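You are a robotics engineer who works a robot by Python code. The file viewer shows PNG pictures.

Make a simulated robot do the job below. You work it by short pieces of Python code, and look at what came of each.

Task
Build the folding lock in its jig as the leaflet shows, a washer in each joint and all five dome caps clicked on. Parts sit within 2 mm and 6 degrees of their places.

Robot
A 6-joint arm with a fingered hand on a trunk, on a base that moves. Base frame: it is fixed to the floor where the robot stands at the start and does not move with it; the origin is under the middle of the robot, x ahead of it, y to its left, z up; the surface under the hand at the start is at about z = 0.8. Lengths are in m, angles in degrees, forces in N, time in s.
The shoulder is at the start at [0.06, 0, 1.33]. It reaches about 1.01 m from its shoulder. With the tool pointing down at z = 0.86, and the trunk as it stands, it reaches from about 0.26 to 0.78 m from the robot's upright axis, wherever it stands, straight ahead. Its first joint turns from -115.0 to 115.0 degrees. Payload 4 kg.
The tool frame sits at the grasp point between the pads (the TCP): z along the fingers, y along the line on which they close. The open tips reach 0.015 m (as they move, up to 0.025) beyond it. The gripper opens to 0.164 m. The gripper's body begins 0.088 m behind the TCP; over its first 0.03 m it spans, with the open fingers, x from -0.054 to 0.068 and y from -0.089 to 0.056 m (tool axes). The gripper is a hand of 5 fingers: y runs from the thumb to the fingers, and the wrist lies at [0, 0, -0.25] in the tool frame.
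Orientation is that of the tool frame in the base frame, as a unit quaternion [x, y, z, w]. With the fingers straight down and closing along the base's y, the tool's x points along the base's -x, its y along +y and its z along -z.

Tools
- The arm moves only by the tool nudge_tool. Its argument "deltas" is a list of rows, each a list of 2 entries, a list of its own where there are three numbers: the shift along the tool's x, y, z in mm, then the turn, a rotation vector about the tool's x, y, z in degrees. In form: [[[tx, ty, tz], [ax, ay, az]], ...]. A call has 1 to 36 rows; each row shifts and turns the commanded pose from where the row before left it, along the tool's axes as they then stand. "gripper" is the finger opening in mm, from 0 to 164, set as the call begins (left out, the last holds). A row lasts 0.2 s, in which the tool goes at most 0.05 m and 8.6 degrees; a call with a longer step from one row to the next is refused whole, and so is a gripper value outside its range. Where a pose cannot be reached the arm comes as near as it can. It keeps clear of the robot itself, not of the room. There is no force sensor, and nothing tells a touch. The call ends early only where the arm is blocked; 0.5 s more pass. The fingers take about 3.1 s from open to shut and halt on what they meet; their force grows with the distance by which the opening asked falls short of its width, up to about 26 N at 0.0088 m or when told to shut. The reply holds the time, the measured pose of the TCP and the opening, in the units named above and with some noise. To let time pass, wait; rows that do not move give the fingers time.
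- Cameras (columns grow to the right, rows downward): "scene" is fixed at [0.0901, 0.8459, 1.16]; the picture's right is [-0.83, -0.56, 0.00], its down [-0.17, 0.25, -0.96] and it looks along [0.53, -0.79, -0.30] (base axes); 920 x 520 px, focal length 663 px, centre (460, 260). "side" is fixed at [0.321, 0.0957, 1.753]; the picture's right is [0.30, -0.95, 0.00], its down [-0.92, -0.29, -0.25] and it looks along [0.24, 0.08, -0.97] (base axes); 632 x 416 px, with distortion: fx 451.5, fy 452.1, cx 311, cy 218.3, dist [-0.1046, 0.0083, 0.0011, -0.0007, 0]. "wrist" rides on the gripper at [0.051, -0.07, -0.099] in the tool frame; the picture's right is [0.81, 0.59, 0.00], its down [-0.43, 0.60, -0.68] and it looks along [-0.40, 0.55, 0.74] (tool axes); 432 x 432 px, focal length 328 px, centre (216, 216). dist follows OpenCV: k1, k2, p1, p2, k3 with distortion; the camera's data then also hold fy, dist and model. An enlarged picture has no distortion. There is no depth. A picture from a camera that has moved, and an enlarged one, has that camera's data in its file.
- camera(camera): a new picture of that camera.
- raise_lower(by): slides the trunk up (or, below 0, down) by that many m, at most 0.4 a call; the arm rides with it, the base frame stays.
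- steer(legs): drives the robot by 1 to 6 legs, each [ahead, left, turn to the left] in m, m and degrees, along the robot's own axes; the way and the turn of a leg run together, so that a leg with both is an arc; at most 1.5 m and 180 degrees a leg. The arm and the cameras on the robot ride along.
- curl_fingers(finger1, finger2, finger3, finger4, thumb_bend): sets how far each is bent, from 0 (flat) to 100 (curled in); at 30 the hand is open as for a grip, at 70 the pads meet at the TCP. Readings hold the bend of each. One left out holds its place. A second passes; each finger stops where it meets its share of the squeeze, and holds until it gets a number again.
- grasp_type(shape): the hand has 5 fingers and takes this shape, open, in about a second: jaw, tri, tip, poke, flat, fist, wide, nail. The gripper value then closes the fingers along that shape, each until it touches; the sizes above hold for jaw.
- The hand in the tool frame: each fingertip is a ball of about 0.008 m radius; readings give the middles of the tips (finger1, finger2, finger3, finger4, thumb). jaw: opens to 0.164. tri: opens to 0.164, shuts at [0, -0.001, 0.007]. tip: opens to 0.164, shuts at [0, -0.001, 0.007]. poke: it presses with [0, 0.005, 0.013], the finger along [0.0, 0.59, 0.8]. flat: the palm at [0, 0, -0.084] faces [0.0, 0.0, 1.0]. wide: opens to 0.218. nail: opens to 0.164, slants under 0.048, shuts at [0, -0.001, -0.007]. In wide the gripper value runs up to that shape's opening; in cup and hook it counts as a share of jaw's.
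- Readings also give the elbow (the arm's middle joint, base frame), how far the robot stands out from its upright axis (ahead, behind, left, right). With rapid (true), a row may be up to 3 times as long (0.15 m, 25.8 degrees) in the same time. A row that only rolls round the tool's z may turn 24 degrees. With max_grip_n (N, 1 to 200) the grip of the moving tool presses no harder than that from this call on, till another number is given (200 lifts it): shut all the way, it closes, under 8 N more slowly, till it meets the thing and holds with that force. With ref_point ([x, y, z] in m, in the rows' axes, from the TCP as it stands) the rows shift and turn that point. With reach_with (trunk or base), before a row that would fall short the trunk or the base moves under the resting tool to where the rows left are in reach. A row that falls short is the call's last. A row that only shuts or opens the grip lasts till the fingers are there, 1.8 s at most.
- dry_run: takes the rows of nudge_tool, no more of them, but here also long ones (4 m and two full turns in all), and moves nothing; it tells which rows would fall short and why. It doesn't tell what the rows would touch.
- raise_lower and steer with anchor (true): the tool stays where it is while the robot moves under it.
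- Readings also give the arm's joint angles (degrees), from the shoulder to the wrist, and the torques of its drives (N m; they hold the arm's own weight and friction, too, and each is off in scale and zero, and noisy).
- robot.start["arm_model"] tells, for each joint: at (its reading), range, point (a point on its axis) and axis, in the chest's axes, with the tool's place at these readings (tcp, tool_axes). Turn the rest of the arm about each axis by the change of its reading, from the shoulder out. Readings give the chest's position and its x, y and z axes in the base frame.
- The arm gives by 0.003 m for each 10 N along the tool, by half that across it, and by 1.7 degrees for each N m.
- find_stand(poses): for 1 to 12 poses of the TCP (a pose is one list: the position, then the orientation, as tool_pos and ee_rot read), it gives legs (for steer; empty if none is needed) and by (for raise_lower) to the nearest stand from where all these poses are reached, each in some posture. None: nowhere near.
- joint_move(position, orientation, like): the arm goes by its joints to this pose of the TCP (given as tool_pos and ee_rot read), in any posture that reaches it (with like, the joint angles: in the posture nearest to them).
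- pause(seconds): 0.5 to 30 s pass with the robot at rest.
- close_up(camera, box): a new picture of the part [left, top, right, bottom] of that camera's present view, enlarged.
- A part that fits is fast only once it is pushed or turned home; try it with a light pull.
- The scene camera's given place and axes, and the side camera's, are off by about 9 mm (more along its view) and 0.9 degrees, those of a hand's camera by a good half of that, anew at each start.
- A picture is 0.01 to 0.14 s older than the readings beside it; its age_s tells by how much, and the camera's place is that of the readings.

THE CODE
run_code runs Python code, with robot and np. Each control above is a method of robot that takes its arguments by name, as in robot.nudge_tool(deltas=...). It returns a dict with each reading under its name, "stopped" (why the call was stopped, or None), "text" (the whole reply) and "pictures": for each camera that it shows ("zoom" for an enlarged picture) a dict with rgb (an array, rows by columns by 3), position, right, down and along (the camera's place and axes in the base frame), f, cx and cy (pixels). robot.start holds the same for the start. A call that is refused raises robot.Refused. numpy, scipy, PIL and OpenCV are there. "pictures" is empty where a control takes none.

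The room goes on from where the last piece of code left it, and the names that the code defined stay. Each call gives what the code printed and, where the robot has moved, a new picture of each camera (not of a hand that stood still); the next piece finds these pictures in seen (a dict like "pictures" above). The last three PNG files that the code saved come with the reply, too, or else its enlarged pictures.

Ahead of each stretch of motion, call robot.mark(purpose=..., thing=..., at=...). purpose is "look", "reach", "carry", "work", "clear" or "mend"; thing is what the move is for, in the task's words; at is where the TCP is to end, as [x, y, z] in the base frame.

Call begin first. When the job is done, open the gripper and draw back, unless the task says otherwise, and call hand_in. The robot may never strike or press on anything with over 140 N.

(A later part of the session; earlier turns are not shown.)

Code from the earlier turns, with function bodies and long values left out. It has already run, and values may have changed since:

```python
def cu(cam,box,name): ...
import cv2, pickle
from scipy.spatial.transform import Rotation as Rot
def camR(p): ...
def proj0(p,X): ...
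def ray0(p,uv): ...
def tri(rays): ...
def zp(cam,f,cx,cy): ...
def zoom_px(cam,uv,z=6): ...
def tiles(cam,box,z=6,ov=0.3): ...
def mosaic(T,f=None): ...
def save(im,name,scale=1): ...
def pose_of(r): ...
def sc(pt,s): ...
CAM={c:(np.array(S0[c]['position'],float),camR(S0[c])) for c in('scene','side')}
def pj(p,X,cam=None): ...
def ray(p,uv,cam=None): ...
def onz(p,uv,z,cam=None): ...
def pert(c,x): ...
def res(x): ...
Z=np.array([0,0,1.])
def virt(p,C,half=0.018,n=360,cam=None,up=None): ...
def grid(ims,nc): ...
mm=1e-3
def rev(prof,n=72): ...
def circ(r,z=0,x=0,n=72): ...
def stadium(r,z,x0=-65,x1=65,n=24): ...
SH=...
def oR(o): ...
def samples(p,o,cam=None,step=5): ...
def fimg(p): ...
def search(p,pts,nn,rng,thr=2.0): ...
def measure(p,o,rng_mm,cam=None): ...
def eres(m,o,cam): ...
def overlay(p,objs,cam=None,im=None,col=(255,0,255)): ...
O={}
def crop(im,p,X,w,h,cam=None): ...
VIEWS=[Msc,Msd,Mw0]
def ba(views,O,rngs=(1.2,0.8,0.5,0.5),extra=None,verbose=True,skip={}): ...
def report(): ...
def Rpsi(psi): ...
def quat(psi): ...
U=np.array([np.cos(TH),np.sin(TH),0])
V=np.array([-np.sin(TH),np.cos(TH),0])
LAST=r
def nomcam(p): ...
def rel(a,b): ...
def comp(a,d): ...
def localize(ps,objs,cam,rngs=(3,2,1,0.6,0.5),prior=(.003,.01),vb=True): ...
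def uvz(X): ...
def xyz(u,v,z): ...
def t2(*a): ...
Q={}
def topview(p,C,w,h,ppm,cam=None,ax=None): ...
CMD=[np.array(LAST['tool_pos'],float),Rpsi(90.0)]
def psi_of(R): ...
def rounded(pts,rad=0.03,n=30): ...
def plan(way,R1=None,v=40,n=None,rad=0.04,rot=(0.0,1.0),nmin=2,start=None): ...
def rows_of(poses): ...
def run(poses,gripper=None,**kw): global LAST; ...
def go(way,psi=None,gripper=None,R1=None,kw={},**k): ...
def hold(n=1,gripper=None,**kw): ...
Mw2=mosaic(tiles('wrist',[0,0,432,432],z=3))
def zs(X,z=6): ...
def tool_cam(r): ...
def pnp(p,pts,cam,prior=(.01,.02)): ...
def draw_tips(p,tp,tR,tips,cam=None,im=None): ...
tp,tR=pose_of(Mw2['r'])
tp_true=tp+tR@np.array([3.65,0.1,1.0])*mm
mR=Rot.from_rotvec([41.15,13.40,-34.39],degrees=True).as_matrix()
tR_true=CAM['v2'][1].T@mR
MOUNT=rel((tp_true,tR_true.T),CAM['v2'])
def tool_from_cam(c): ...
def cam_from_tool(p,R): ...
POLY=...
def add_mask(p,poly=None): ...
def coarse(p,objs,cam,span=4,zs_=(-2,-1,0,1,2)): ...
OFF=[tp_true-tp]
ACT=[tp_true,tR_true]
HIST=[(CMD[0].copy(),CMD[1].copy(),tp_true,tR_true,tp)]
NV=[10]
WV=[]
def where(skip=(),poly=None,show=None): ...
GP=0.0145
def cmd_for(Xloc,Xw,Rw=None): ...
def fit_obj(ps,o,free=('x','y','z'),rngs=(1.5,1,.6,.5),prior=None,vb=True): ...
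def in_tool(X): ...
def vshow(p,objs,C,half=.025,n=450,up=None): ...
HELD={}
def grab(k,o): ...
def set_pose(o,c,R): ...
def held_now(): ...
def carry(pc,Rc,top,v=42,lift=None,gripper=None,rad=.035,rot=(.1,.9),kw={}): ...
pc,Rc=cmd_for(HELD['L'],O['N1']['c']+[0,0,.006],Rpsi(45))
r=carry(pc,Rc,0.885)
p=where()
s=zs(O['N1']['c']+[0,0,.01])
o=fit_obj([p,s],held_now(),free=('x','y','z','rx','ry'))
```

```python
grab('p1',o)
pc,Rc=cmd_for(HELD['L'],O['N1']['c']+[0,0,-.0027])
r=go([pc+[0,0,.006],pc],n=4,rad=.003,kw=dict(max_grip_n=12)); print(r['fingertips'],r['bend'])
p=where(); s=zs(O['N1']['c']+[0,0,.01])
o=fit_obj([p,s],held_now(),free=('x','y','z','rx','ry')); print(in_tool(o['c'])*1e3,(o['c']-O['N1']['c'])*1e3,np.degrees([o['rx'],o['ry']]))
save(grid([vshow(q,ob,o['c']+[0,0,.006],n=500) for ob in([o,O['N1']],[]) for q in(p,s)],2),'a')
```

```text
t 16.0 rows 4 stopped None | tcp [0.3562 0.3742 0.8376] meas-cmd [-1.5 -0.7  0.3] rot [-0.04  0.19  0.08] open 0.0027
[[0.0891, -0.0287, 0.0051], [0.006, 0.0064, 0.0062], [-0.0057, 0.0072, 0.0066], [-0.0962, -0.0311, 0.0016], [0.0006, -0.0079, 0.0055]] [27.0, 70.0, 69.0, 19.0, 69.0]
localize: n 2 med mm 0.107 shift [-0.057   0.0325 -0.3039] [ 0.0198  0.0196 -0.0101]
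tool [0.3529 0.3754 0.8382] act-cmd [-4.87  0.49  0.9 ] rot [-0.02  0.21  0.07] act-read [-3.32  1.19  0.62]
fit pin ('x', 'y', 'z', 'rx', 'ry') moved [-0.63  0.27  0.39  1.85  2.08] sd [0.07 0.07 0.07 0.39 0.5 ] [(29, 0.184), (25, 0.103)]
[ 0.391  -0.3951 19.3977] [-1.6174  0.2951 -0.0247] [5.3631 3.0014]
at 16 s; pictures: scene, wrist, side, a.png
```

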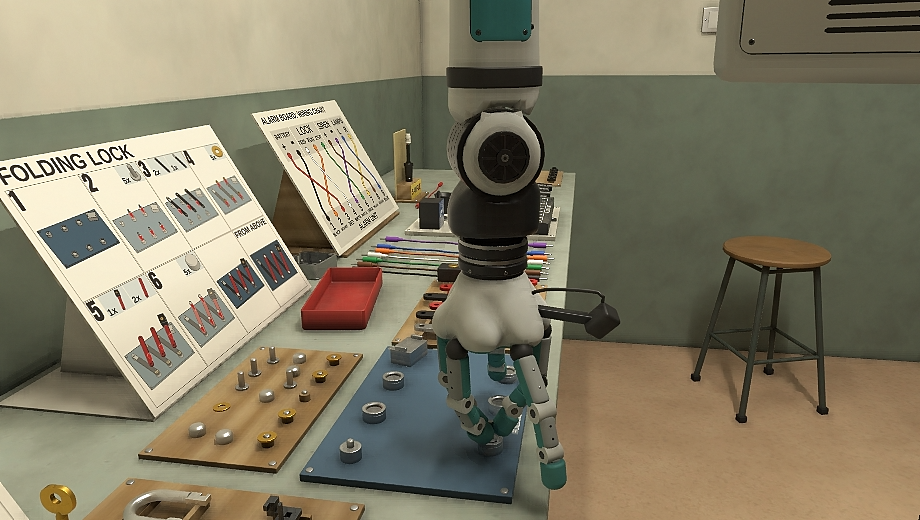

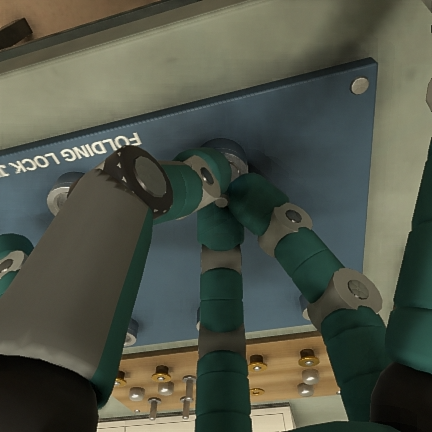

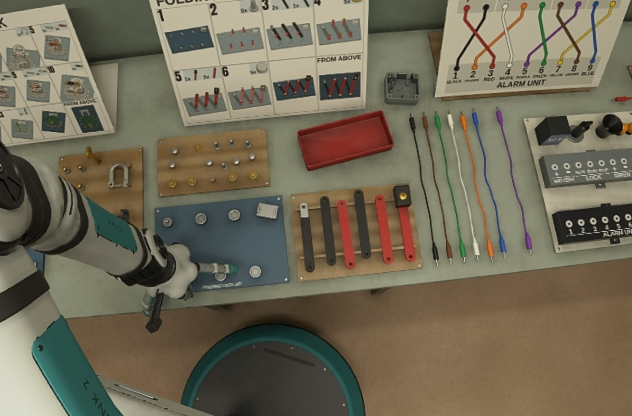

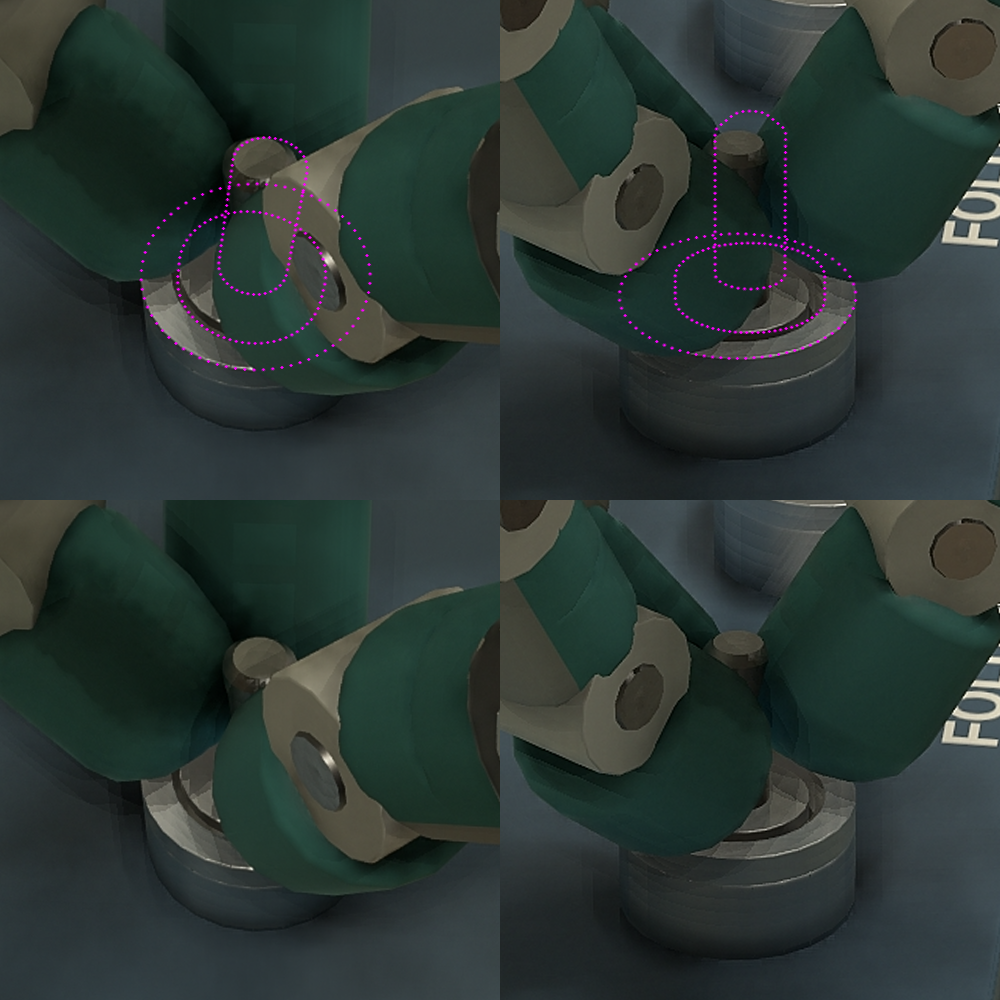

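```python
def rect(a,b,z=0): return np.array([[a,b,z],[-a,b,z],[-a,-b,z],[a,-b,z]])*mm
def seg(a,b): return np.array([a,b])*mm
_samples=samples
def samples(p,o,cam=None,step=5):
    if o['t']!='line': return _samples(p,o,cam,step)
    c=cam if cam is not None else CAM[p['cam']]; L=np.outer(np.linspace(-o['h'],o['h'],int(o['h']/.0012)),[1,0,0]); R=oR(o); X=L@R.T+o['c']
    ok=(X-c[0])@c[1][2]>.03; L=L[ok];X=X[ok]; q=pj(p,X,c); t=pj(p,X+R[:,0]*1e-4,c)-q; t/=np.linalg.norm(t,axis=1)[:,None]
    return L,q,np.c_[t[:,1],-t[:,0]]
def measure(p,o,rng_mm,cam=None):
    cam=cam if cam is not None else CAM[p['cam']]
    dep=(o['c']-cam[0])@cam[1][2]
    if dep<0.04: return None
    uv=pj(p,o['c'],cam)[0]; H,W=p['rgb'].shape[:2]; ppm=p['f']/dep*mm; mg=(80 if o['t'] in('bar','bar1','lock','line') else 10)*ppm
    if not(-mg<uv[0]<W+mg and -mg<uv[1]<H+mg): return None
    L,pts,nn=samples(p,o,cam)
    e,ok=search(p,pts,nn,max(2.0,rng_mm*ppm))
    if ok.sum()<8: return None
    return dict(p=p,L=L[ok],e=e[ok],n=nn[ok],ppm=ppm)
for B,(a,b) in dict(J=(95,140),P=(70,125),B=(95,132.5)).items():
    cs=np.array([O[B+'_'+k]['c'] for k in('nl','nr','fl','fr')]); c=cs.mean(0); d=cs[0]-cs[1]+cs[2]-cs[3]; yaw=np.arctan2(d[1],d[0])-np.pi/2; u=np.array([np.cos(yaw),np.sin(yaw),0]); v=np.cross(Z,u)
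    for nm,cc,yy,h in[('n',c-u*(a-.2)*mm,yaw+np.pi/2,b),('f',c+u*(a-.2)*mm,yaw+np.pi/2,b),('l',c+v*(b-.2)*mm,yaw,a),('r',c-v*(b-.2)*mm,yaw,a)]:
        t=np.array([np.cos(yy),np.sin(yy),0])
        for j,s_ in enumerate((-2/3,0,2/3)): O['e%s%s%d'%(B,nm,j)]=dict(t='line',c=cc+t*s_*h*mm,yaw=yy,h=(h/3-2)*mm,g=B)
    print(B,np.degrees(yaw))
for k,o in O.items():
    if o['t']=='line' and k[-1]=='1':
        out=[]
        for q in VIEWS:
            m=measure(q,o,1.0)
            if m:
                r0=eres(m,o,CAM[q['cam']]); o2=dict(o,c=o['c']+oR(o)[:,1]*1e-4); g=(eres(m,o2,CAM[q['cam']])-r0)/.1; out.append((q['cam'],round(float(np.median(-r0/g)),2)))
        print(k,out)
SH['ring']=[('loop',circ(11.9)),('hull',rev([(12,-.2),(12,-11.6)]))]
save(overlay(p,[x for x in O.values() if not x.get('held')]),'b',.9)
```

```text
J 22.92893492406072
P 22.926049614725077
B 22.77384721086004
eJn1 [('scene', 0.25), ('side', 0.09), ('v1', 0.24)]
eJf1 [('scene', 0.38), ('side', -0.35), ('w0', -1.07), ('v1', 0.34)]
eJl1 [('scene', 0.25), ('side', -0.81)]
eJr1 [('scene', 0.42), ('side', -0.52), ('w0', -0.53)]
ePn1 [('scene', 0.77), ('side', 0.32), ('w0', -1.14), ('v1', 0.49), ('v2', 0.28)]
ePf1 [('scene', 0.44), ('side', 0.22), ('w0', -1.54), ('v1', 0.53), ('v2', 0.47)]
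ePl1 [('scene', 0.29), ('side', -0.53), ('v1', -1.12), ('v2', -0.36)]
ePr1 [('scene', 0.45), ('side', -0.57), ('w0', -0.17), ('v1', -1.22)]
eBn1 [('scene', 0.13), ('side', 0.03), ('w0', 0.22), ('v1', 0.2)]
eBf1 [('scene', 0.16), ('side', -0.07), ('w0', 0.6), ('v1', 0.21)]
eBl1 [('scene', 0.13), ('side', -0.47), ('w0', -0.27), ('v1', -0.94)]
eBr1 [('scene', 2.75), ('side', 0.12), ('w0', -0.09), ('v1', -0.04)]
at 16 s; pictures: b.png
```

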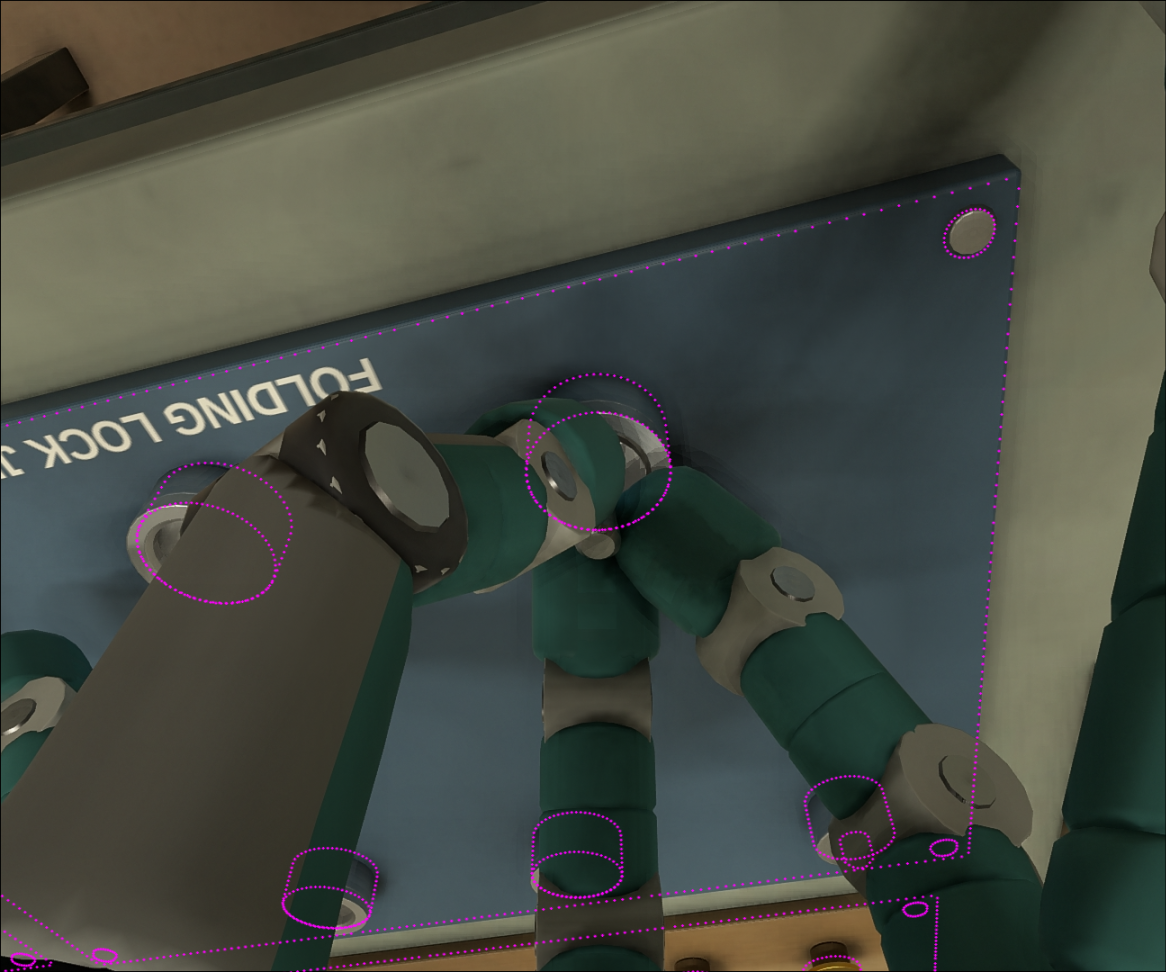

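```python
for k in [k for k,o in O.items() if o['t']=='line']: del O[k]
def samples(p,o,cam=None,step=5):
    if o['t']!='line': return _samples(p,o,cam,step)
    c=cam if cam is not None else CAM[p['cam']]; L=np.outer(np.linspace(-o['h'],o['h'],int(o['h']/.0012)),[1,0,0]); R=oR(o)
    if (c[0]-o['c'])@R[:,1]>0: L[:,2]=-o['th']
    X=L@R.T+o['c']; ok=(X-c[0])@c[1][2]>.03; L=L[ok];X=X[ok]; q=pj(p,X,c); t=pj(p,X+R[:,0]*1e-4,c)-q; t/=np.linalg.norm(t,axis=1)[:,None]
    return L,q,np.c_[t[:,1],-t[:,0]]
for B,(a,b,th) in dict(J=(95,140,8),P=(70,125,6),B=(95,132.5,6)).items():
    cs=np.array([O[B+'_'+k]['c'] for k in('nl','nr','fl','fr')]); c=cs.mean(0); d=cs[0]-cs[1]+cs[2]-cs[3]; yaw=np.arctan2(d[1],d[0])-np.pi/2; u=np.array([np.cos(yaw),np.sin(yaw),0]); v=np.cross(Z,u)
    c[2]=O['p2']['c'][2]+(th-6)*mm-.00015
    for nm,n_,dd,h in[('n',-u,a,b),('f',u,a,b),('l',v,b,a),('r',-v,b,a)]:
        t=np.cross(n_,Z)
        for j,s_ in enumerate((-2/3,0,2/3)): O['e%s%s%d'%(B,nm,j)]=dict(t='line',c=c+n_*(dd-.15)*mm+t*s_*h*mm,yaw=np.arctan2(t[1],t[0]),h=(h/3-2)*mm,th=(th-.15)*mm,g=B)
def hand_mask(p,r=None,grow=1.0):
    r=r or LAST; fimg(p); m=np.zeros(p['_m'].shape,np.uint8)
    for i,t in enumerate(np.array(r['fingertips'])*1e3):
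        rt=np.hypot(*t[:2]); az=np.radians([-18,54,126,198,270][i]); e=np.array([np.cos(az),np.sin(az),0])
        if rt<45: ch=[(44,-92,11.5),(51.5+.5*(rt-17),-38,13),(rt+14.5,t[2]-16,12),(rt+8,t[2]-5,12),(rt,t[2],10)]
        else: ch=[(44,-92,11.5),(44+.62*(rt-44)+4,-92+.5*(t[2]+92),13),(rt-4,t[2]-18,12),(rt,t[2],11)]
        for a,b in zip(ch[:-1],ch[1:]):
            for s_ in np.linspace(0,1,14):
                rr,zz,rad=np.array(a)*(1-s_)+np.array(b)*s_; X=(e*rr+Z*zz)*mm; c=MOUNT[1]@(X-MOUNT[0]); d=np.linalg.norm(c); w=c/d
                k1=np.cross(w,[0,1.,0]);k1/=np.linalg.norm(k1);k2=np.cross(w,k1); an=np.linspace(0,2*np.pi,24)[:,None]; P_=c+(rad+grow-1)*mm*(np.cos(an)*k1+np.sin(an)*k2)
                if P_[:,2].min()<.005: continue
                cv2.fillConvexPoly(m,(P_[:,:2]/P_[:,2:]*p['f']+[p['cx'],p['cy']]).astype(np.int32),1)
    return m>0
def add_mask(p,poly=None):
    m=hand_mask(p); p['_m0']=p['_m'].copy(); p['_m']=p['_m']|m
del p['_f']; add_mask(p)
for k,o in O.items():
    if o['t']=='line' and k[-1]=='1':
        out=[]
        for q in VIEWS:
            m=measure(q,o,1.0)
            if m:
                r0=eres(m,o,CAM[q['cam']]); o2=dict(o,c=o['c']+oR(o)[:,1]*1e-4); g=(eres(m,o2,CAM[q['cam']])-r0)/.1; out.append((q['cam'],'bot' if m['L'][0,2]<0 else 'top',round(float(np.median(-r0/g)),2)))
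        print(k,out)
objs=[x for x in O.values() if not x.get('held')]
tp,tR=pose_of(LAST); c=coarse(p,objs,cam_from_tool(tp+np.array([-2.4,2.2,-1.5])*mm,tR)); c=localize([p],objs,c,rngs=(1,.7,.5,.4),prior=(.002,.003)); CAM[p['cam']]=c
ACT[0],ACT[1]=tool_from_cam(c); OFF[0]=ACT[0]-tp; print((ACT[0]-CMD[0])*1e3,OFF[0]*1e3,np.degrees(Rot.from_matrix(ACT[1]@CMD[1].T).as_rotvec()))
im=overlay(p,objs); im[p['_m']]=im[p['_m']]//2+np.array([60,0,0],np.uint8); save(im,'b',.9)
```

```text
eJn1 [('scene', 'bot', 0.09), ('side', 'bot', 0.0), ('v1', 'bot', 0.05)]
eJf1 [('scene', 'top', -0.13), ('side', 'top', 0.01), ('v1', 'top', -0.14)]
eJl1 [('scene', 'bot', -1.08), ('side', 'top', -0.7)]
eJr1 [('scene', 'top', 0.47), ('side', 'bot', 0.19), ('w0', 'bot', -1.07), ('v1', 'bot', 0.18)]
ePn1 [('scene', 'bot', -0.33), ('side', 'bot', -0.23), ('w0', 'bot', 0.69), ('v1', 'bot', -0.53), ('v2', 'bot', 0.06)]
ePf1 [('scene', 'top', -0.2), ('side', 'top', -0.15), ('v1', 'top', -0.33), ('v2', 'top', -0.26)]
ePl1 [('scene', 'bot', 0.35), ('side', 'top', -0.48), ('v1', 'top', -0.86), ('v2', 'top', -0.32)]
ePr1 [('scene', 'top', 0.05), ('side', 'bot', 0.16), ('w0', 'bot', -1.31), ('v1', 'bot', 0.04)]
eBn1 [('scene', 'bot', -0.59), ('side', 'bot', -0.1), ('w0', 'bot', -0.27), ('v1', 'bot', 0.04)]
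eBf1 [('scene', 'top', -0.02), ('side', 'top', 0.12), ('w0', 'top', -0.43), ('v1', 'top', -0.1)]
eBl1 [('scene', 'bot', -1.55), ('side', 'top', -0.54), ('w0', 'top', -0.07), ('v1', 'top', -0.84)]
eBr1 [('scene', 'top', -2.06), ('side', 'top', -0.1), ('w0', 'bot', -0.35), ('v1', 'top', 0.02)]
localize: n 12 med mm 0.068 shift [ 0.7145 -0.6394  1.9315] [-0.0289  0.4392  0.0048]
[-4.0045  0.8198  0.0543] [-2.4604  1.5168 -0.2167] [-0.0711  0.6273  0.0814]
at 16 s; pictures: b.png
```

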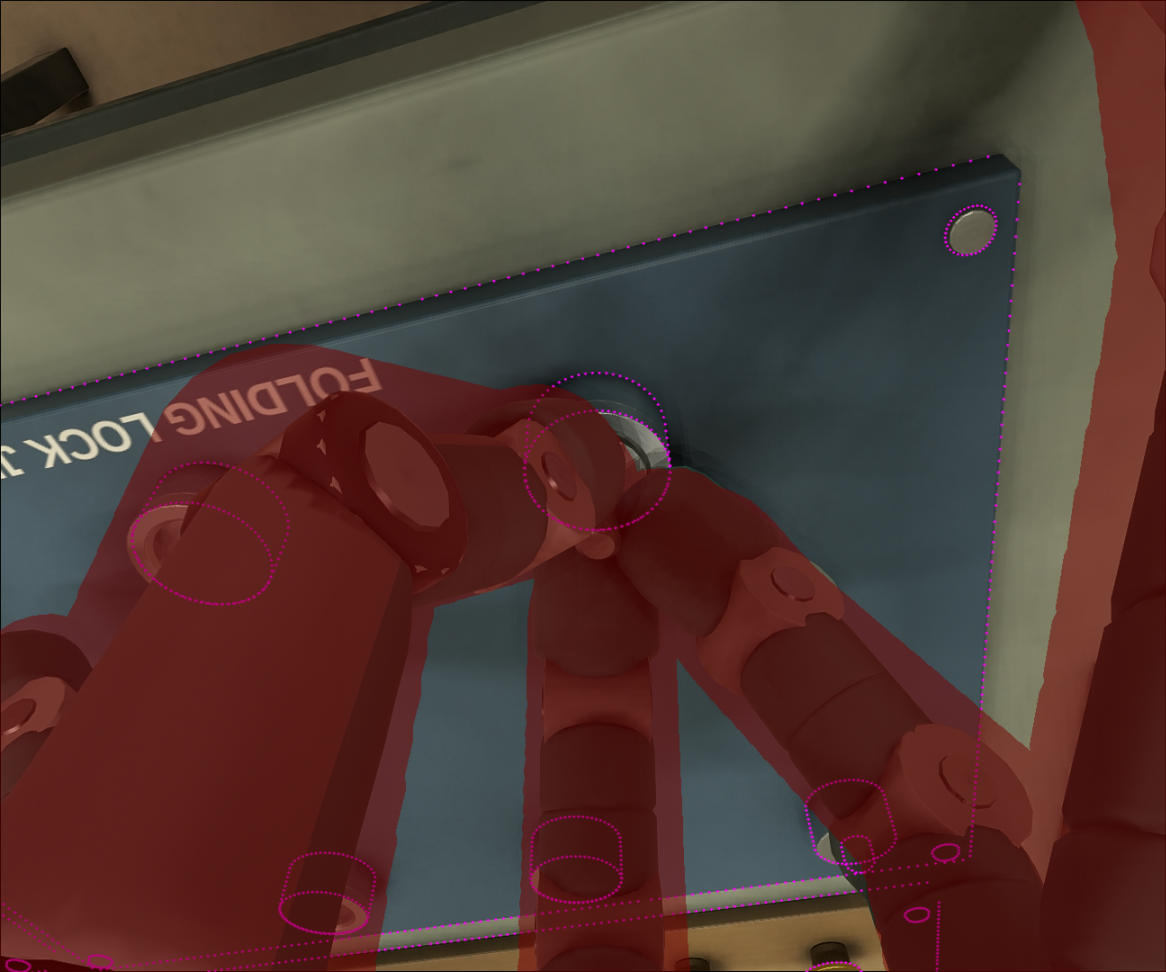

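```python
for nm,d in dict(eJl=-.65,eJr=.2,ePl=-.4,ePr=.1,eBl=-.55,ePf=-.2,ePn=-.05,eJf=-.07,eJn=.05).items():
    for j in range(3): o=O[nm+str(j)]; o['c']=o['c']+oR(o)[:,1]*d*mm
def hand_mask(p,r=None,grow=1.0):
    r=r or LAST; fimg(p); m=np.zeros(p['_m'].shape,np.uint8)
    for i,t in enumerate(np.array(r['fingertips'])*1e3):
        rt=np.hypot(*t[:2]); az=np.radians([-18,54,126,198,270][i]); e=np.array([np.cos(az),np.sin(az),0])
        if rt<45: ch=[(42,-92,9.5),(49+.5*(rt-17),-42,10),(49.5+.5*(rt-17),-38,11.8),(rt+14.5,t[2]-16,10.5),(rt+7,t[2]-4,9),(rt+2,t[2],7)]
        else: ch=[(42,-92,9.5),(42+.55*(rt-42),-92+.5*(t[2]+92),11),(rt-4,t[2]-18,10),(rt,t[2],9)]
        for a,b in zip(ch[:-1],ch[1:]):
            for s_ in np.linspace(0,1,14):
                rr,zz,rad=np.array(a)*(1-s_)+np.array(b)*s_; X=(e*rr+Z*zz)*mm; c=MOUNT[1]@(X-MOUNT[0]); d=np.linalg.norm(c); w=c/d
                k1=np.cross(w,[0,1.,0]);k1/=np.linalg.norm(k1);k2=np.cross(w,k1); an=np.linspace(0,2*np.pi,24)[:,None]; P_=c+(rad+grow-1)*mm*(np.cos(an)*k1+np.sin(an)*k2)
                if P_[:,2].min()<.005: continue
                cv2.fillConvexPoly(m,(P_[:,:2]/P_[:,2:]*p['f']+[p['cx'],p['cy']]).astype(np.int32),1)
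    return m>0
del p['_f']; add_mask(p)
objs=[x for x in O.values() if not x.get('held')]
tp,tR=pose_of(LAST); c=coarse(p,objs,cam_from_tool(tp+np.array([-2.4,2.2,-1.5])*mm,tR)); c=localize([p],objs,c,rngs=(1.5,1,.7,.5,.4),prior=(.002,.002)); CAM[p['cam']]=c
ACT[0],ACT[1]=tool_from_cam(c); OFF[0]=ACT[0]-tp; print((ACT[0]-CMD[0])*1e3,OFF[0]*1e3,np.degrees(Rot.from_matrix(ACT[1]@CMD[1].T).as_rotvec()))
def showmask(p,objs):
    im=p['rgb'].copy(); im[p['_m']]=(im[p['_m']]*.75).astype(np.uint8)+np.array([30,0,0],np.uint8); return overlay(p,objs,im=im)
save(showmask(p,objs),'b',1)
for k,o in O.items():
    m=measure(p,o,.8)
    if m: print(k,len(m['e']),np.round(np.percentile(eres(m,o,c)/m['ppm'],[25,50,75]),2))
```

```text
localize: n 14 med mm 0.097 shift [ 0.2671 -0.1434 -0.2663] [ 0.1869  0.1176 -0.0109]
[-3.4805  0.8719 -1.6151] [-1.9364  1.569  -1.8861] [0.1444 0.3055 0.0659]
N1 50 [-0.21 -0.12  0.02]
N2 42 [-0.18 -0.11 -0.07]
A 18 [-0.1   0.23  0.28]
w1 12 [-0.14 -0.11  0.05]
J_nl 31 [0.07 0.28 0.55]
eJn1 31 [-0.01  0.01  0.02]
eJn2 37 [0.06 0.08 0.1 ]
eJf0 20 [0.16 0.18 0.21]
eJf1 20 [0.4  0.41 0.44]
eJl0 24 [0.01 0.02 0.04]
eJl1 24 [-0.03 -0.01  0.01]
ePn0 8 [0.02 0.02 0.03]
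ePn1 14 [0.08 0.08 0.09]
ePn2 23 [0.27 0.29 0.35]
at 16 s; pictures: b.png
```

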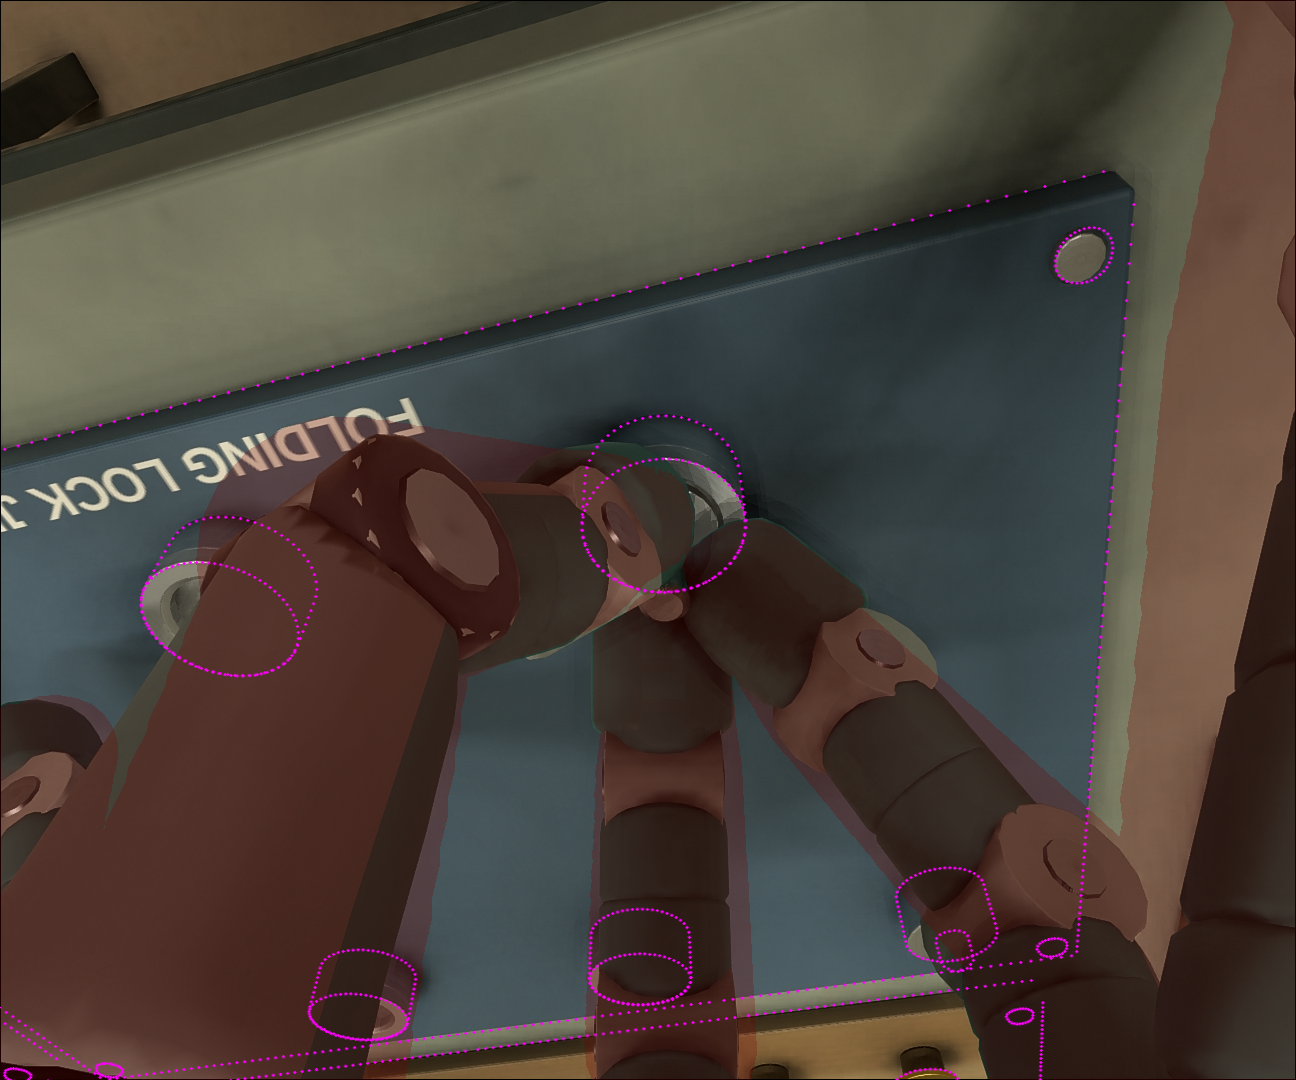

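```python
HIST[-1]=(CMD[0].copy(),CMD[1].copy(),ACT[0].copy(),ACT[1].copy(),tp); del HIST[-2]; del HIST[0]
def err_at(X,R):
    "expected (actual - commanded) at a pose, from the fixes so far"
    d=np.array([np.linalg.norm((h[2]-X)*[1,1,.5])+.0008*abs(psi_of(h[3])-psi_of(R)) for h in HIST]); w=1/(d+.02)**3*np.linspace(.5,1,len(d)); w/=w.sum()
    e=w@np.array([h[2]-h[0] for h in HIST]); rv=w@np.array([Rot.from_matrix(h[3]@h[1].T).as_rotvec() for h in HIST]); return e,Rot.from_rotvec(rv).as_matrix()
def cmd_far(Xloc,Xw,Rw):
    X=Xw-Rw@Xloc; e,E=err_at(X,Rw); return X-e,E.T@Rw
def boxpts(cs,z):
    a,b,c,d=cs; s=np.linspace(0,1,40)[:,None,None]; t=np.linspace(0,1,40)[None,:,None]
    X=((a*(1-s)+b*s)*(1-t)+(d*(1-s)+c*s)*t).reshape(-1,3).copy(); X[:,2]=z; return X
def uvbox(u0,u1,v0,v1,z): return boxpts([xyz(u0,v0,0),xyz(u1,v0,0),xyz(u1,v1,0),xyz(u0,v1,0)],z)
def obstacles(skip=()):
    D={'tray':boxpts([Q['tray_'+k] for k in('fl','nl','nr','fr')],.830),'cradle':boxpts([Q['cr_'+k] for k in('fl','nl','nr','fr')],.830),
       'shackle':uvbox(.685,.748,.325,.378,.822),'bolt':uvbox(.598,.635,.325,.378,.829),'key':uvbox(.745,.775,.392,.413,.873),'lockcase':uvbox(.58,.66,.41,.49,.825),
       'leads':uvbox(.44,.78,-.45,-.29,.810)}
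    zz,vv=np.meshgrid(np.linspace(.8,.95,50),np.linspace(-.22,.2,100)); D['leaflet']=(.841+(zz.ravel()-.8345)*.56)[:,None]*U+vv.ravel()[:,None]*V+zz.ravel()[:,None]*Z
    if 'b6' not in O: D['lockbody']=uvbox(.572,.620,-.278,-.243,.838)
    for k,o in O.items():
        if k in skip or o.get('held') or o['t'] in('line','screw','hole'): continue
        if o['t'] in('bar','bar1'): L=np.array([(x,y,0) for x in np.arange(-75,76,3) for y in(-10,-5,0,5,10)])*mm
        else: L=np.vstack([v for _,v in SH[o['t']]])
        D[k]=L@oR(o).T+o['c']
    return D
def idle_clear(X,psi,skip=(),sag=False,D=None):
    D=D or obstacles(skip); R=Rpsi(psi); best=(9,None)
    for rr,zz in([(.118,-.010),(.112,-.006)]+([(.101,.002),(.092,.006)] if sag else [])):
        for az in(-18,198):
            c=X+R@np.array([rr*np.cos(np.radians(az)),rr*np.sin(np.radians(az)),zz])
            for k,Pp in D.items():
                d=np.linalg.norm(Pp-c,axis=1).min()-.010
                if d<best[0]: best=(d,k)
    return round(best[0]*1e3),best[1]
def scan(X,skip=(),sag=False,rng=range(0,100,10)):
    D=obstacles(skip); return {ps_:idle_clear(X,ps_,sag=sag,D=D) for ps_ in rng}
def placed(k,c,**kw):
    O[k].update(c=np.array(c),rx=0,ry=0,held=False,**kw); HELD.clear()
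SEAT=np.array([0,0,-.003])
placed('p1',O['N1']['c']+SEAT,t='shank')
for k in('p2','p3','p4','p5'): print(k,scan(O[k]['c']+[0,0,.0208],[k]))
for k in('N2','N3','F1','F2'): print(k,scan(O[k]['c']+[0,0,.017],[k],True))
pc,Rc=cmd_far(np.array([0,0,.0063]),O['p2']['c']+[0,0,GP],Rpsi(45))
def leave(pc,Rc,top,gripper,wait=2,v=42,rad=.03,rot=(.1,.9),kw={}):
    a=CMD[0].copy(); a[2]=top; b=pc.copy(); b[2]=top
    return run([(CMD[0].copy(),CMD[1].copy())]*wait+plan([a,b,pc],Rc,v=v,rad=rad,rot=rot),gripper,**kw)
robot.mark(purpose='clear',thing='rivet pin',at=CMD[0].round(4).tolist())
r=hold(1,gripper=18); print(r['fingertips'])
s=zs(O['N1']['c']+[0,0,.01]); save(vshow(s,[O['p1']],O['N1']['c']+[0,0,.006]),'a')
```

```text
p2 {0: (7, 'w4'), 10: (12, 'c1'), 20: (8, 'c2'), 30: (9, 'c2'), 40: (11, 'w1'), 50: (11, 'w2'), 60: (8, 'w2'), 70: (7, 'leaflet'), 80: (-8, 'leaflet'), 90: (-1, 'leaflet')}
p3 {0: (15, 'c1'), 10: (13, 'c1'), 20: (19, 'c2'), 30: (22, 'w2'), 40: (10, 'w2'), 50: (8, 'w2'), 60: (17, 'w2'), 70: (5, 'leaflet'), 80: (-9, 'leaflet'), 90: (1, 'leaflet')}
p4 {0: (16, 'w5'), 10: (14, 'tray'), 20: (3, 'tray'), 30: (-4, 'tray'), 40: (-6, 'tray'), 50: (-1, 'tray'), 60: (18, 'w3'), 70: (10, 'leaflet'), 80: (-4, 'leaflet'), 90: (-4, 'leaflet')}
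p5 {0: (8, 'c2'), 10: (10, 'w1'), 20: (7, 'w1'), 30: (13, 'w1'), 40: (26, 'w2'), 50: (25, 'F1'), 60: (9, 'F1'), 70: (4, 'F1'), 80: (10, 'F1'), 90: (10, 'F2')}
N2 {0: (4, 'N1'), 10: (4, 'N1'), 20: (11, 'N1'), 30: (7, 'N3'), 40: (4, 'N3'), 50: (6, 'N3'), 60: (14, 'N3'), 70: (25, 'N3'), 80: (32, 'cradle'), 90: (23, 'cradle')}
N3 {0: (4, 'N2'), 10: (4, 'N2'), 20: (11, 'N2'), 30: (7, 'b1'), 40: (5, 'b1'), 50: (5, 'b1'), 60: (7, 'b1'), 70: (11, 'b1'), 80: (18, 'b1'), 90: (21, 'cradle')}
F1 {0: (6, 'A'), 10: (6, 'A'), 20: (13, 'A'), 30: (7, 'F2'), 40: (4, 'F2'), 50: (6, 'F2'), 60: (14, 'F2'), 70: (12, 'p1'), 80: (4, 'p1'), 90: (10, 'w3')}
F2 {0: (4, 'F1'), 10: (4, 'F1'), 20: (3, 'cradle'), 30: (-9, 'cradle'), 40: (-9, 'cradle'), 50: (-4, 'cradle'), 60: (10, 'cradle'), 70: (17, 'N2'), 80: (13, 'N2'), 90: (11, 'w4')}
t 17.5 rows 1 stopped None | tcp [0.3563 0.3743 0.8377] meas-cmd [-1.4 -0.6  0.4] rot [-0.04  0.19  0.08] open 0.0187
[[0.1105, -0.0363, -0.0082], [0.0102, 0.0138, 0.0064], [-0.01, 0.0142, 0.0051], [-0.1127, -0.0359, -0.0098], [-0.0002, -0.0172, 0.0063]]
at 18 s; pictures: scene, wrist, side, a.png
```

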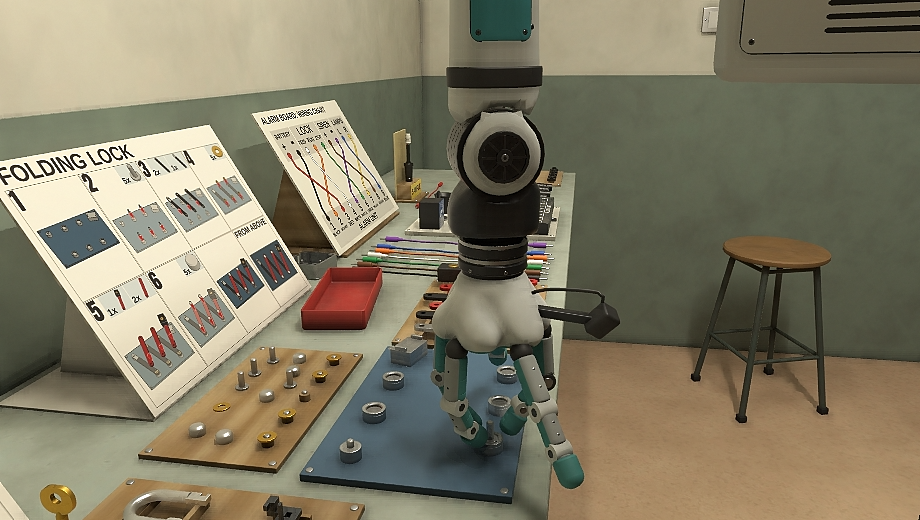

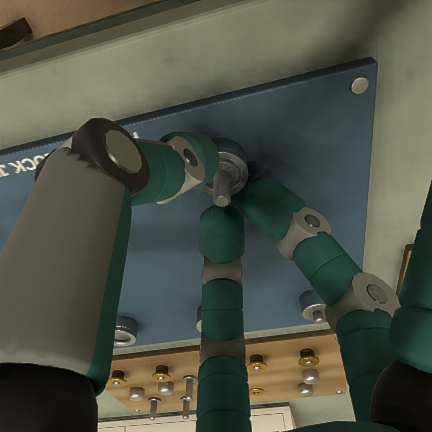

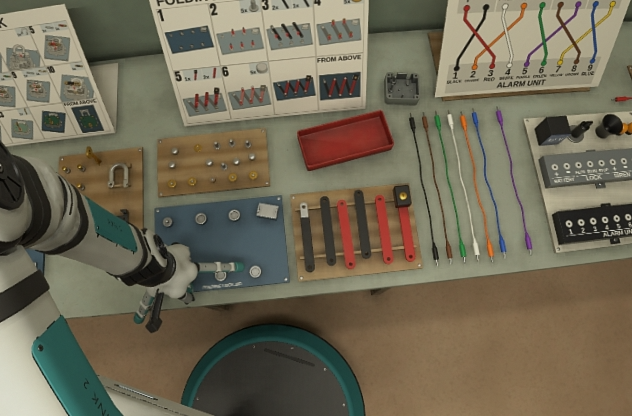

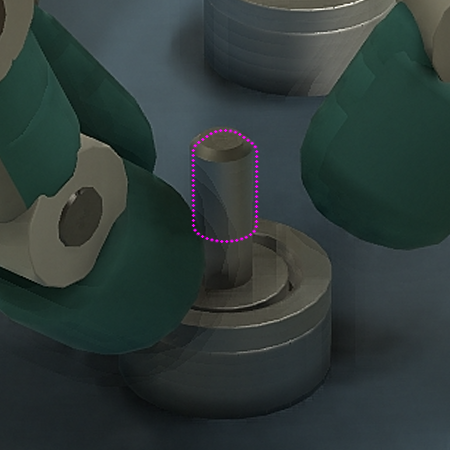

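```python
def act_clear(X,psi,opening,skip=(),D=None):
    D=D or obstacles(skip); R=Rpsi(psi); best=(9,None); rt=opening/2+8.3
    for rr,zz,rad in[(rt,6,9.5),(rt+8,-1,10.5),(rt+15,-9,11),(rt+24,-23,10),(52+.5*(rt-17),-38,12)]:
        for az in(54,126,270):
            c=X+R@np.array([rr*np.cos(np.radians(az)),rr*np.sin(np.radians(az)),zz])*mm
            for k,Pp in D.items():
                d=np.linalg.norm(Pp-c,axis=1).min()-rad*mm
                if d<best[0]: best=(d,k)
    return round(best[0]*1e3),best[1]
for k,sk in(('p2',[]),('p3',['p2']),('p4',['p2','p3']),('p5',['p2','p3','p4'])): print(k,{a:act_clear(O[k]['c']+[0,0,.0208],a,18,[k]+sk) for a in(10,20,30,45,60,65)})
robot.mark(purpose='reach',thing='second rivet pin',at=pc.round(4).tolist())
r=leave(pc,Rc,0.878,None,wait=0)
p=where(); print(in_tool(O['p2']['c']+[0,0,GP])*1e3); save(showmask(p,O.values()),'a',.7)
```

```text
p2 {10: (7, 'p3'), 20: (11, 'c3'), 30: (11, 'p5'), 45: (11, 'p5'), 60: (13, 'w5'), 65: (13, 'w5')}
p3 {10: (12, 'c4'), 20: (10, 'c4'), 30: (9, 'c4'), 45: (10, 'c4'), 60: (11, 'p4'), 65: (9, 'p4')}
p4 {10: (4, 'c5'), 20: (2, 'c5'), 30: (2, 'c5'), 45: (2, 'c5'), 60: (4, 'c5'), 65: (5, 'c5')}
p5 {10: (2, 'c4'), 20: (4, 'c4'), 30: (3, 'w3'), 45: (1, 'w3'), 60: (0, 'w3'), 65: (1, 'w3')}
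t 20.8 rows 14 stopped None | tcp [0.6567 0.4168 0.8282] meas-cmd [-0.1  0.4 -0.1] rot [-0.04  0.19  0.08] open 0.019
localize: n 11 med mm 0.072 shift [-0.3773 -0.3162 -0.0292] [ 0.0797 -0.1379  0.0186]
tool [0.6546 0.4194 0.8255] act-cmd [-2.2   3.02 -2.8 ] rot [0.04 0.06 0.1 ] act-read [-2.08  2.62 -2.69]
[-0.3688 -1.0742  6.0933]
at 21 s; pictures: scene, wrist, side, a.png
```

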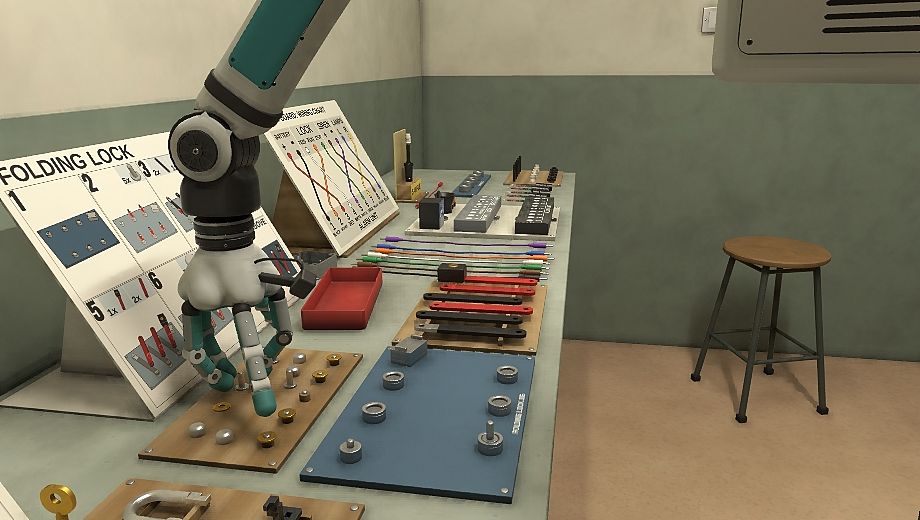

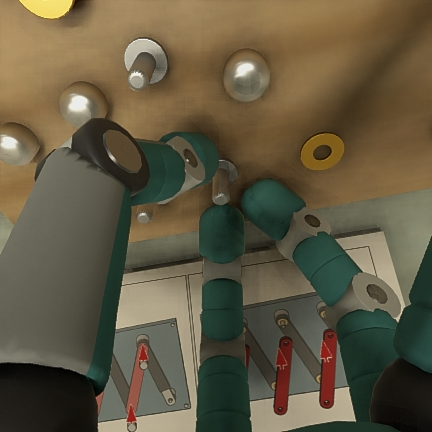

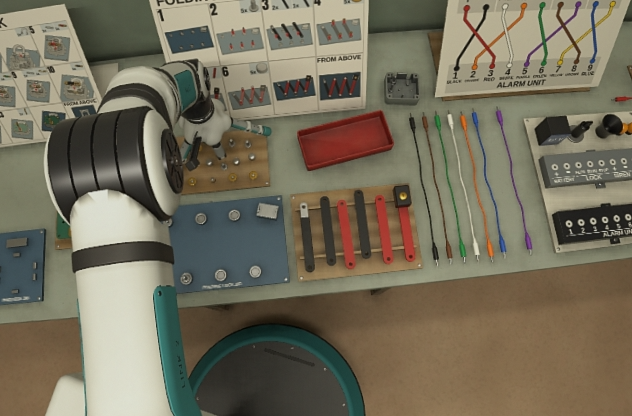

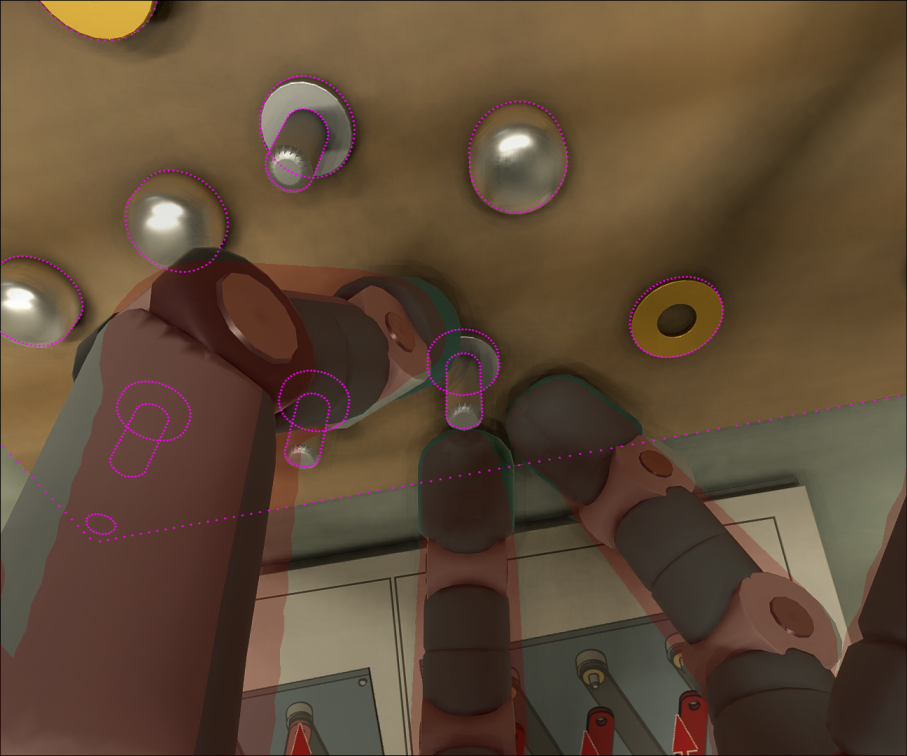

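```python
PIN_L=np.array([-.0006,-.0005,.0063])
SH['pinh']=[('loop',circ(2.0,20)),('hull',rev([(3.5,3),(3.5,18.5),(2,20)])),('loop',circ(7.35,3)),('hull',rev([(7.3,0),(7.5,.2),(7.5,2.8),(7.3,3)]))]
def where(skip=(),show=None,prior=(.002,.002)):
    p=mosaic(tiles('wrist',[0,0,432,380],z=3,ov=.15)); NV[0]+=1; p['cam']='v%d'%NV[0]; add_mask(p)
    tp,tR=pose_of(LAST); objs=[o for k,o in O.items() if k not in skip and not o.get('held')]
    c=coarse(p,objs,cam_from_tool(tp+np.array([-2.2,2.1,-2.0])*mm,tR),span=3,zs_=(-1.5,-.75,0,.75,1.5))
    c=localize([p],objs,c,rngs=(1.2,1,.7,.5,.4),prior=prior); CAM[p['cam']]=c
    ACT[0],ACT[1]=tool_from_cam(c); OFF[0]=ACT[0]-tp; HIST.append((CMD[0].copy(),CMD[1].copy(),ACT[0].copy(),ACT[1].copy(),tp))
    print('tool',ACT[0],'act-cmd',np.round((ACT[0]-CMD[0])*1e3,2),'rot',np.round(np.degrees(Rot.from_matrix(ACT[1]@CMD[1].T).as_rotvec()),2),'act-read',np.round(OFF[0]*1e3,2))
    WV[:]=[p]; return p
def nomask(p):
    q=dict(p); q['_m']=p['_m0']|(hand_mask(p,grow=-2.5)); return q
def pick_pin(k,force=10):
    pc,Rc=cmd_for(PIN_L,O[k]['c']+[0,0,GP]); d=pc-CMD[0]; print('corr',d*1e3)
    if np.linalg.norm(d)<.0005: pc=CMD[0].copy()
    r=run([(pc,CMD[1].copy())]*3,gripper=0,max_grip_n=force); print(r['fingertips'])
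    p=where(skip=[k]); s=zs(O[k]['c']+[0,0,.012])
    o=fit_obj([nomask(p),s],dict(O[k],t='pinh'),free=('x','y','z','rx','ry'),prior=dict(x=.0007,y=.0007,z=.0007,rx=.03,ry=.03)); print(in_tool(o['c'])*1e3)
    grab(k,o); return [vshow(q,[o],o['c']+[0,0,.01]) for q in(p,s)]
def hover_pin(seat,psi):
    pc,Rc=cmd_far(HELD['L'],O[seat]['c']+[0,0,.004],Rpsi(psi))
    robot.mark(purpose='carry',thing='rivet pin',at=(pc-[0,0,.007]).round(4).tolist())
    r=carry(pc,Rc,0.882); print(r['fingertips'])
    p=where(); s=zs(O[seat]['c']+[0,0,.01])
    o=fit_obj([nomask(p),s],held_now(),free=('x','y','z','rx','ry'),prior=dict(x=.0007,y=.0007,z=.0007,rx=.03,ry=.03)); print(in_tool(o['c'])*1e3,'to seat',(o['c']-O[seat]['c'])*1e3,np.degrees([o['rx'],o['ry']]))
    grab(HELD['k'],o); return [vshow(q,[o,O[seat]],o['c']+[0,0,.005]) for q in(p,s)]
ims=pick_pin('p2')
if 0.001<LAST['opening']<.008: ims+=hover_pin('N2',45)
save(grid(ims,2),'a')
```

```text
corr [-0.5716 -0.2404  0.2033]
t 22.7 rows 3 stopped None | tcp [0.6554 0.4173 0.8293] meas-cmd [-0.8  1.1  0.8] rot [-0.04  0.19  0.08] open 0.0036
[[0.0968, -0.031, 0.0017], [0.0052, 0.0067, 0.006], [-0.0056, 0.0076, 0.0061], [-0.096, -0.0309, 0.0036], [-0.0002, -0.0095, 0.0059]]
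localize: n 9 med mm 0.07 shift [-0.4712  0.2213  0.0635] [-0.0017 -0.0849 -0.0674]
tool [0.6531 0.4185 0.826 ] act-cmd [-3.15  2.36 -2.53] rot [-0.04  0.11  0.01] act-read [-2.3   1.22 -3.31]
fit pinh ('x', 'y', 'z', 'rx', 'ry') moved [-0.26 -0.21 -0.25 -1.21 -0.75] sd [0.09 0.06 0.07 0.33 0.35] [(55, 0.183), (76, 0.147)]
[-0.7359  0.2683 21.3317]
t 26.0 rows 14 stopped None | tcp [0.3817 0.307  0.8475] meas-cmd [-3.  -1.1  1.6] rot [ 0.02  0.34 -0.1 ] open 0.0042
[[0.0892, -0.0291, 0.0052], [0.0052, 0.0067, 0.006], [-0.0056, 0.0076, 0.0061], [-0.0967, -0.0312, 0.0015], [-0.0002, -0.0095, 0.0059]]
localize: n 18 med mm 0.103 shift [-0.1169  0.3154  0.1239] [-0.091  -0.0233 -0.1237]
tool [0.3805 0.3085 0.8449] act-cmd [-4.21  0.42 -1.02] rot [-0.07  0.32 -0.22] act-read [-1.24  1.47 -2.62]
fit pinh ('x', 'y', 'z', 'rx', 'ry') moved [-0.3  -0.19  0.4   0.49 -1.06] sd [0.07 0.06 0.06 0.3  0.33] [(47, 0.092), (43, 0.157)]
[-0.6574 -0.0823 20.936 ] to seat [-1.1246 -0.8785  5.0973] [-0.975  -1.5542]
at 26 s; pictures: scene, wrist, side, a.png
```

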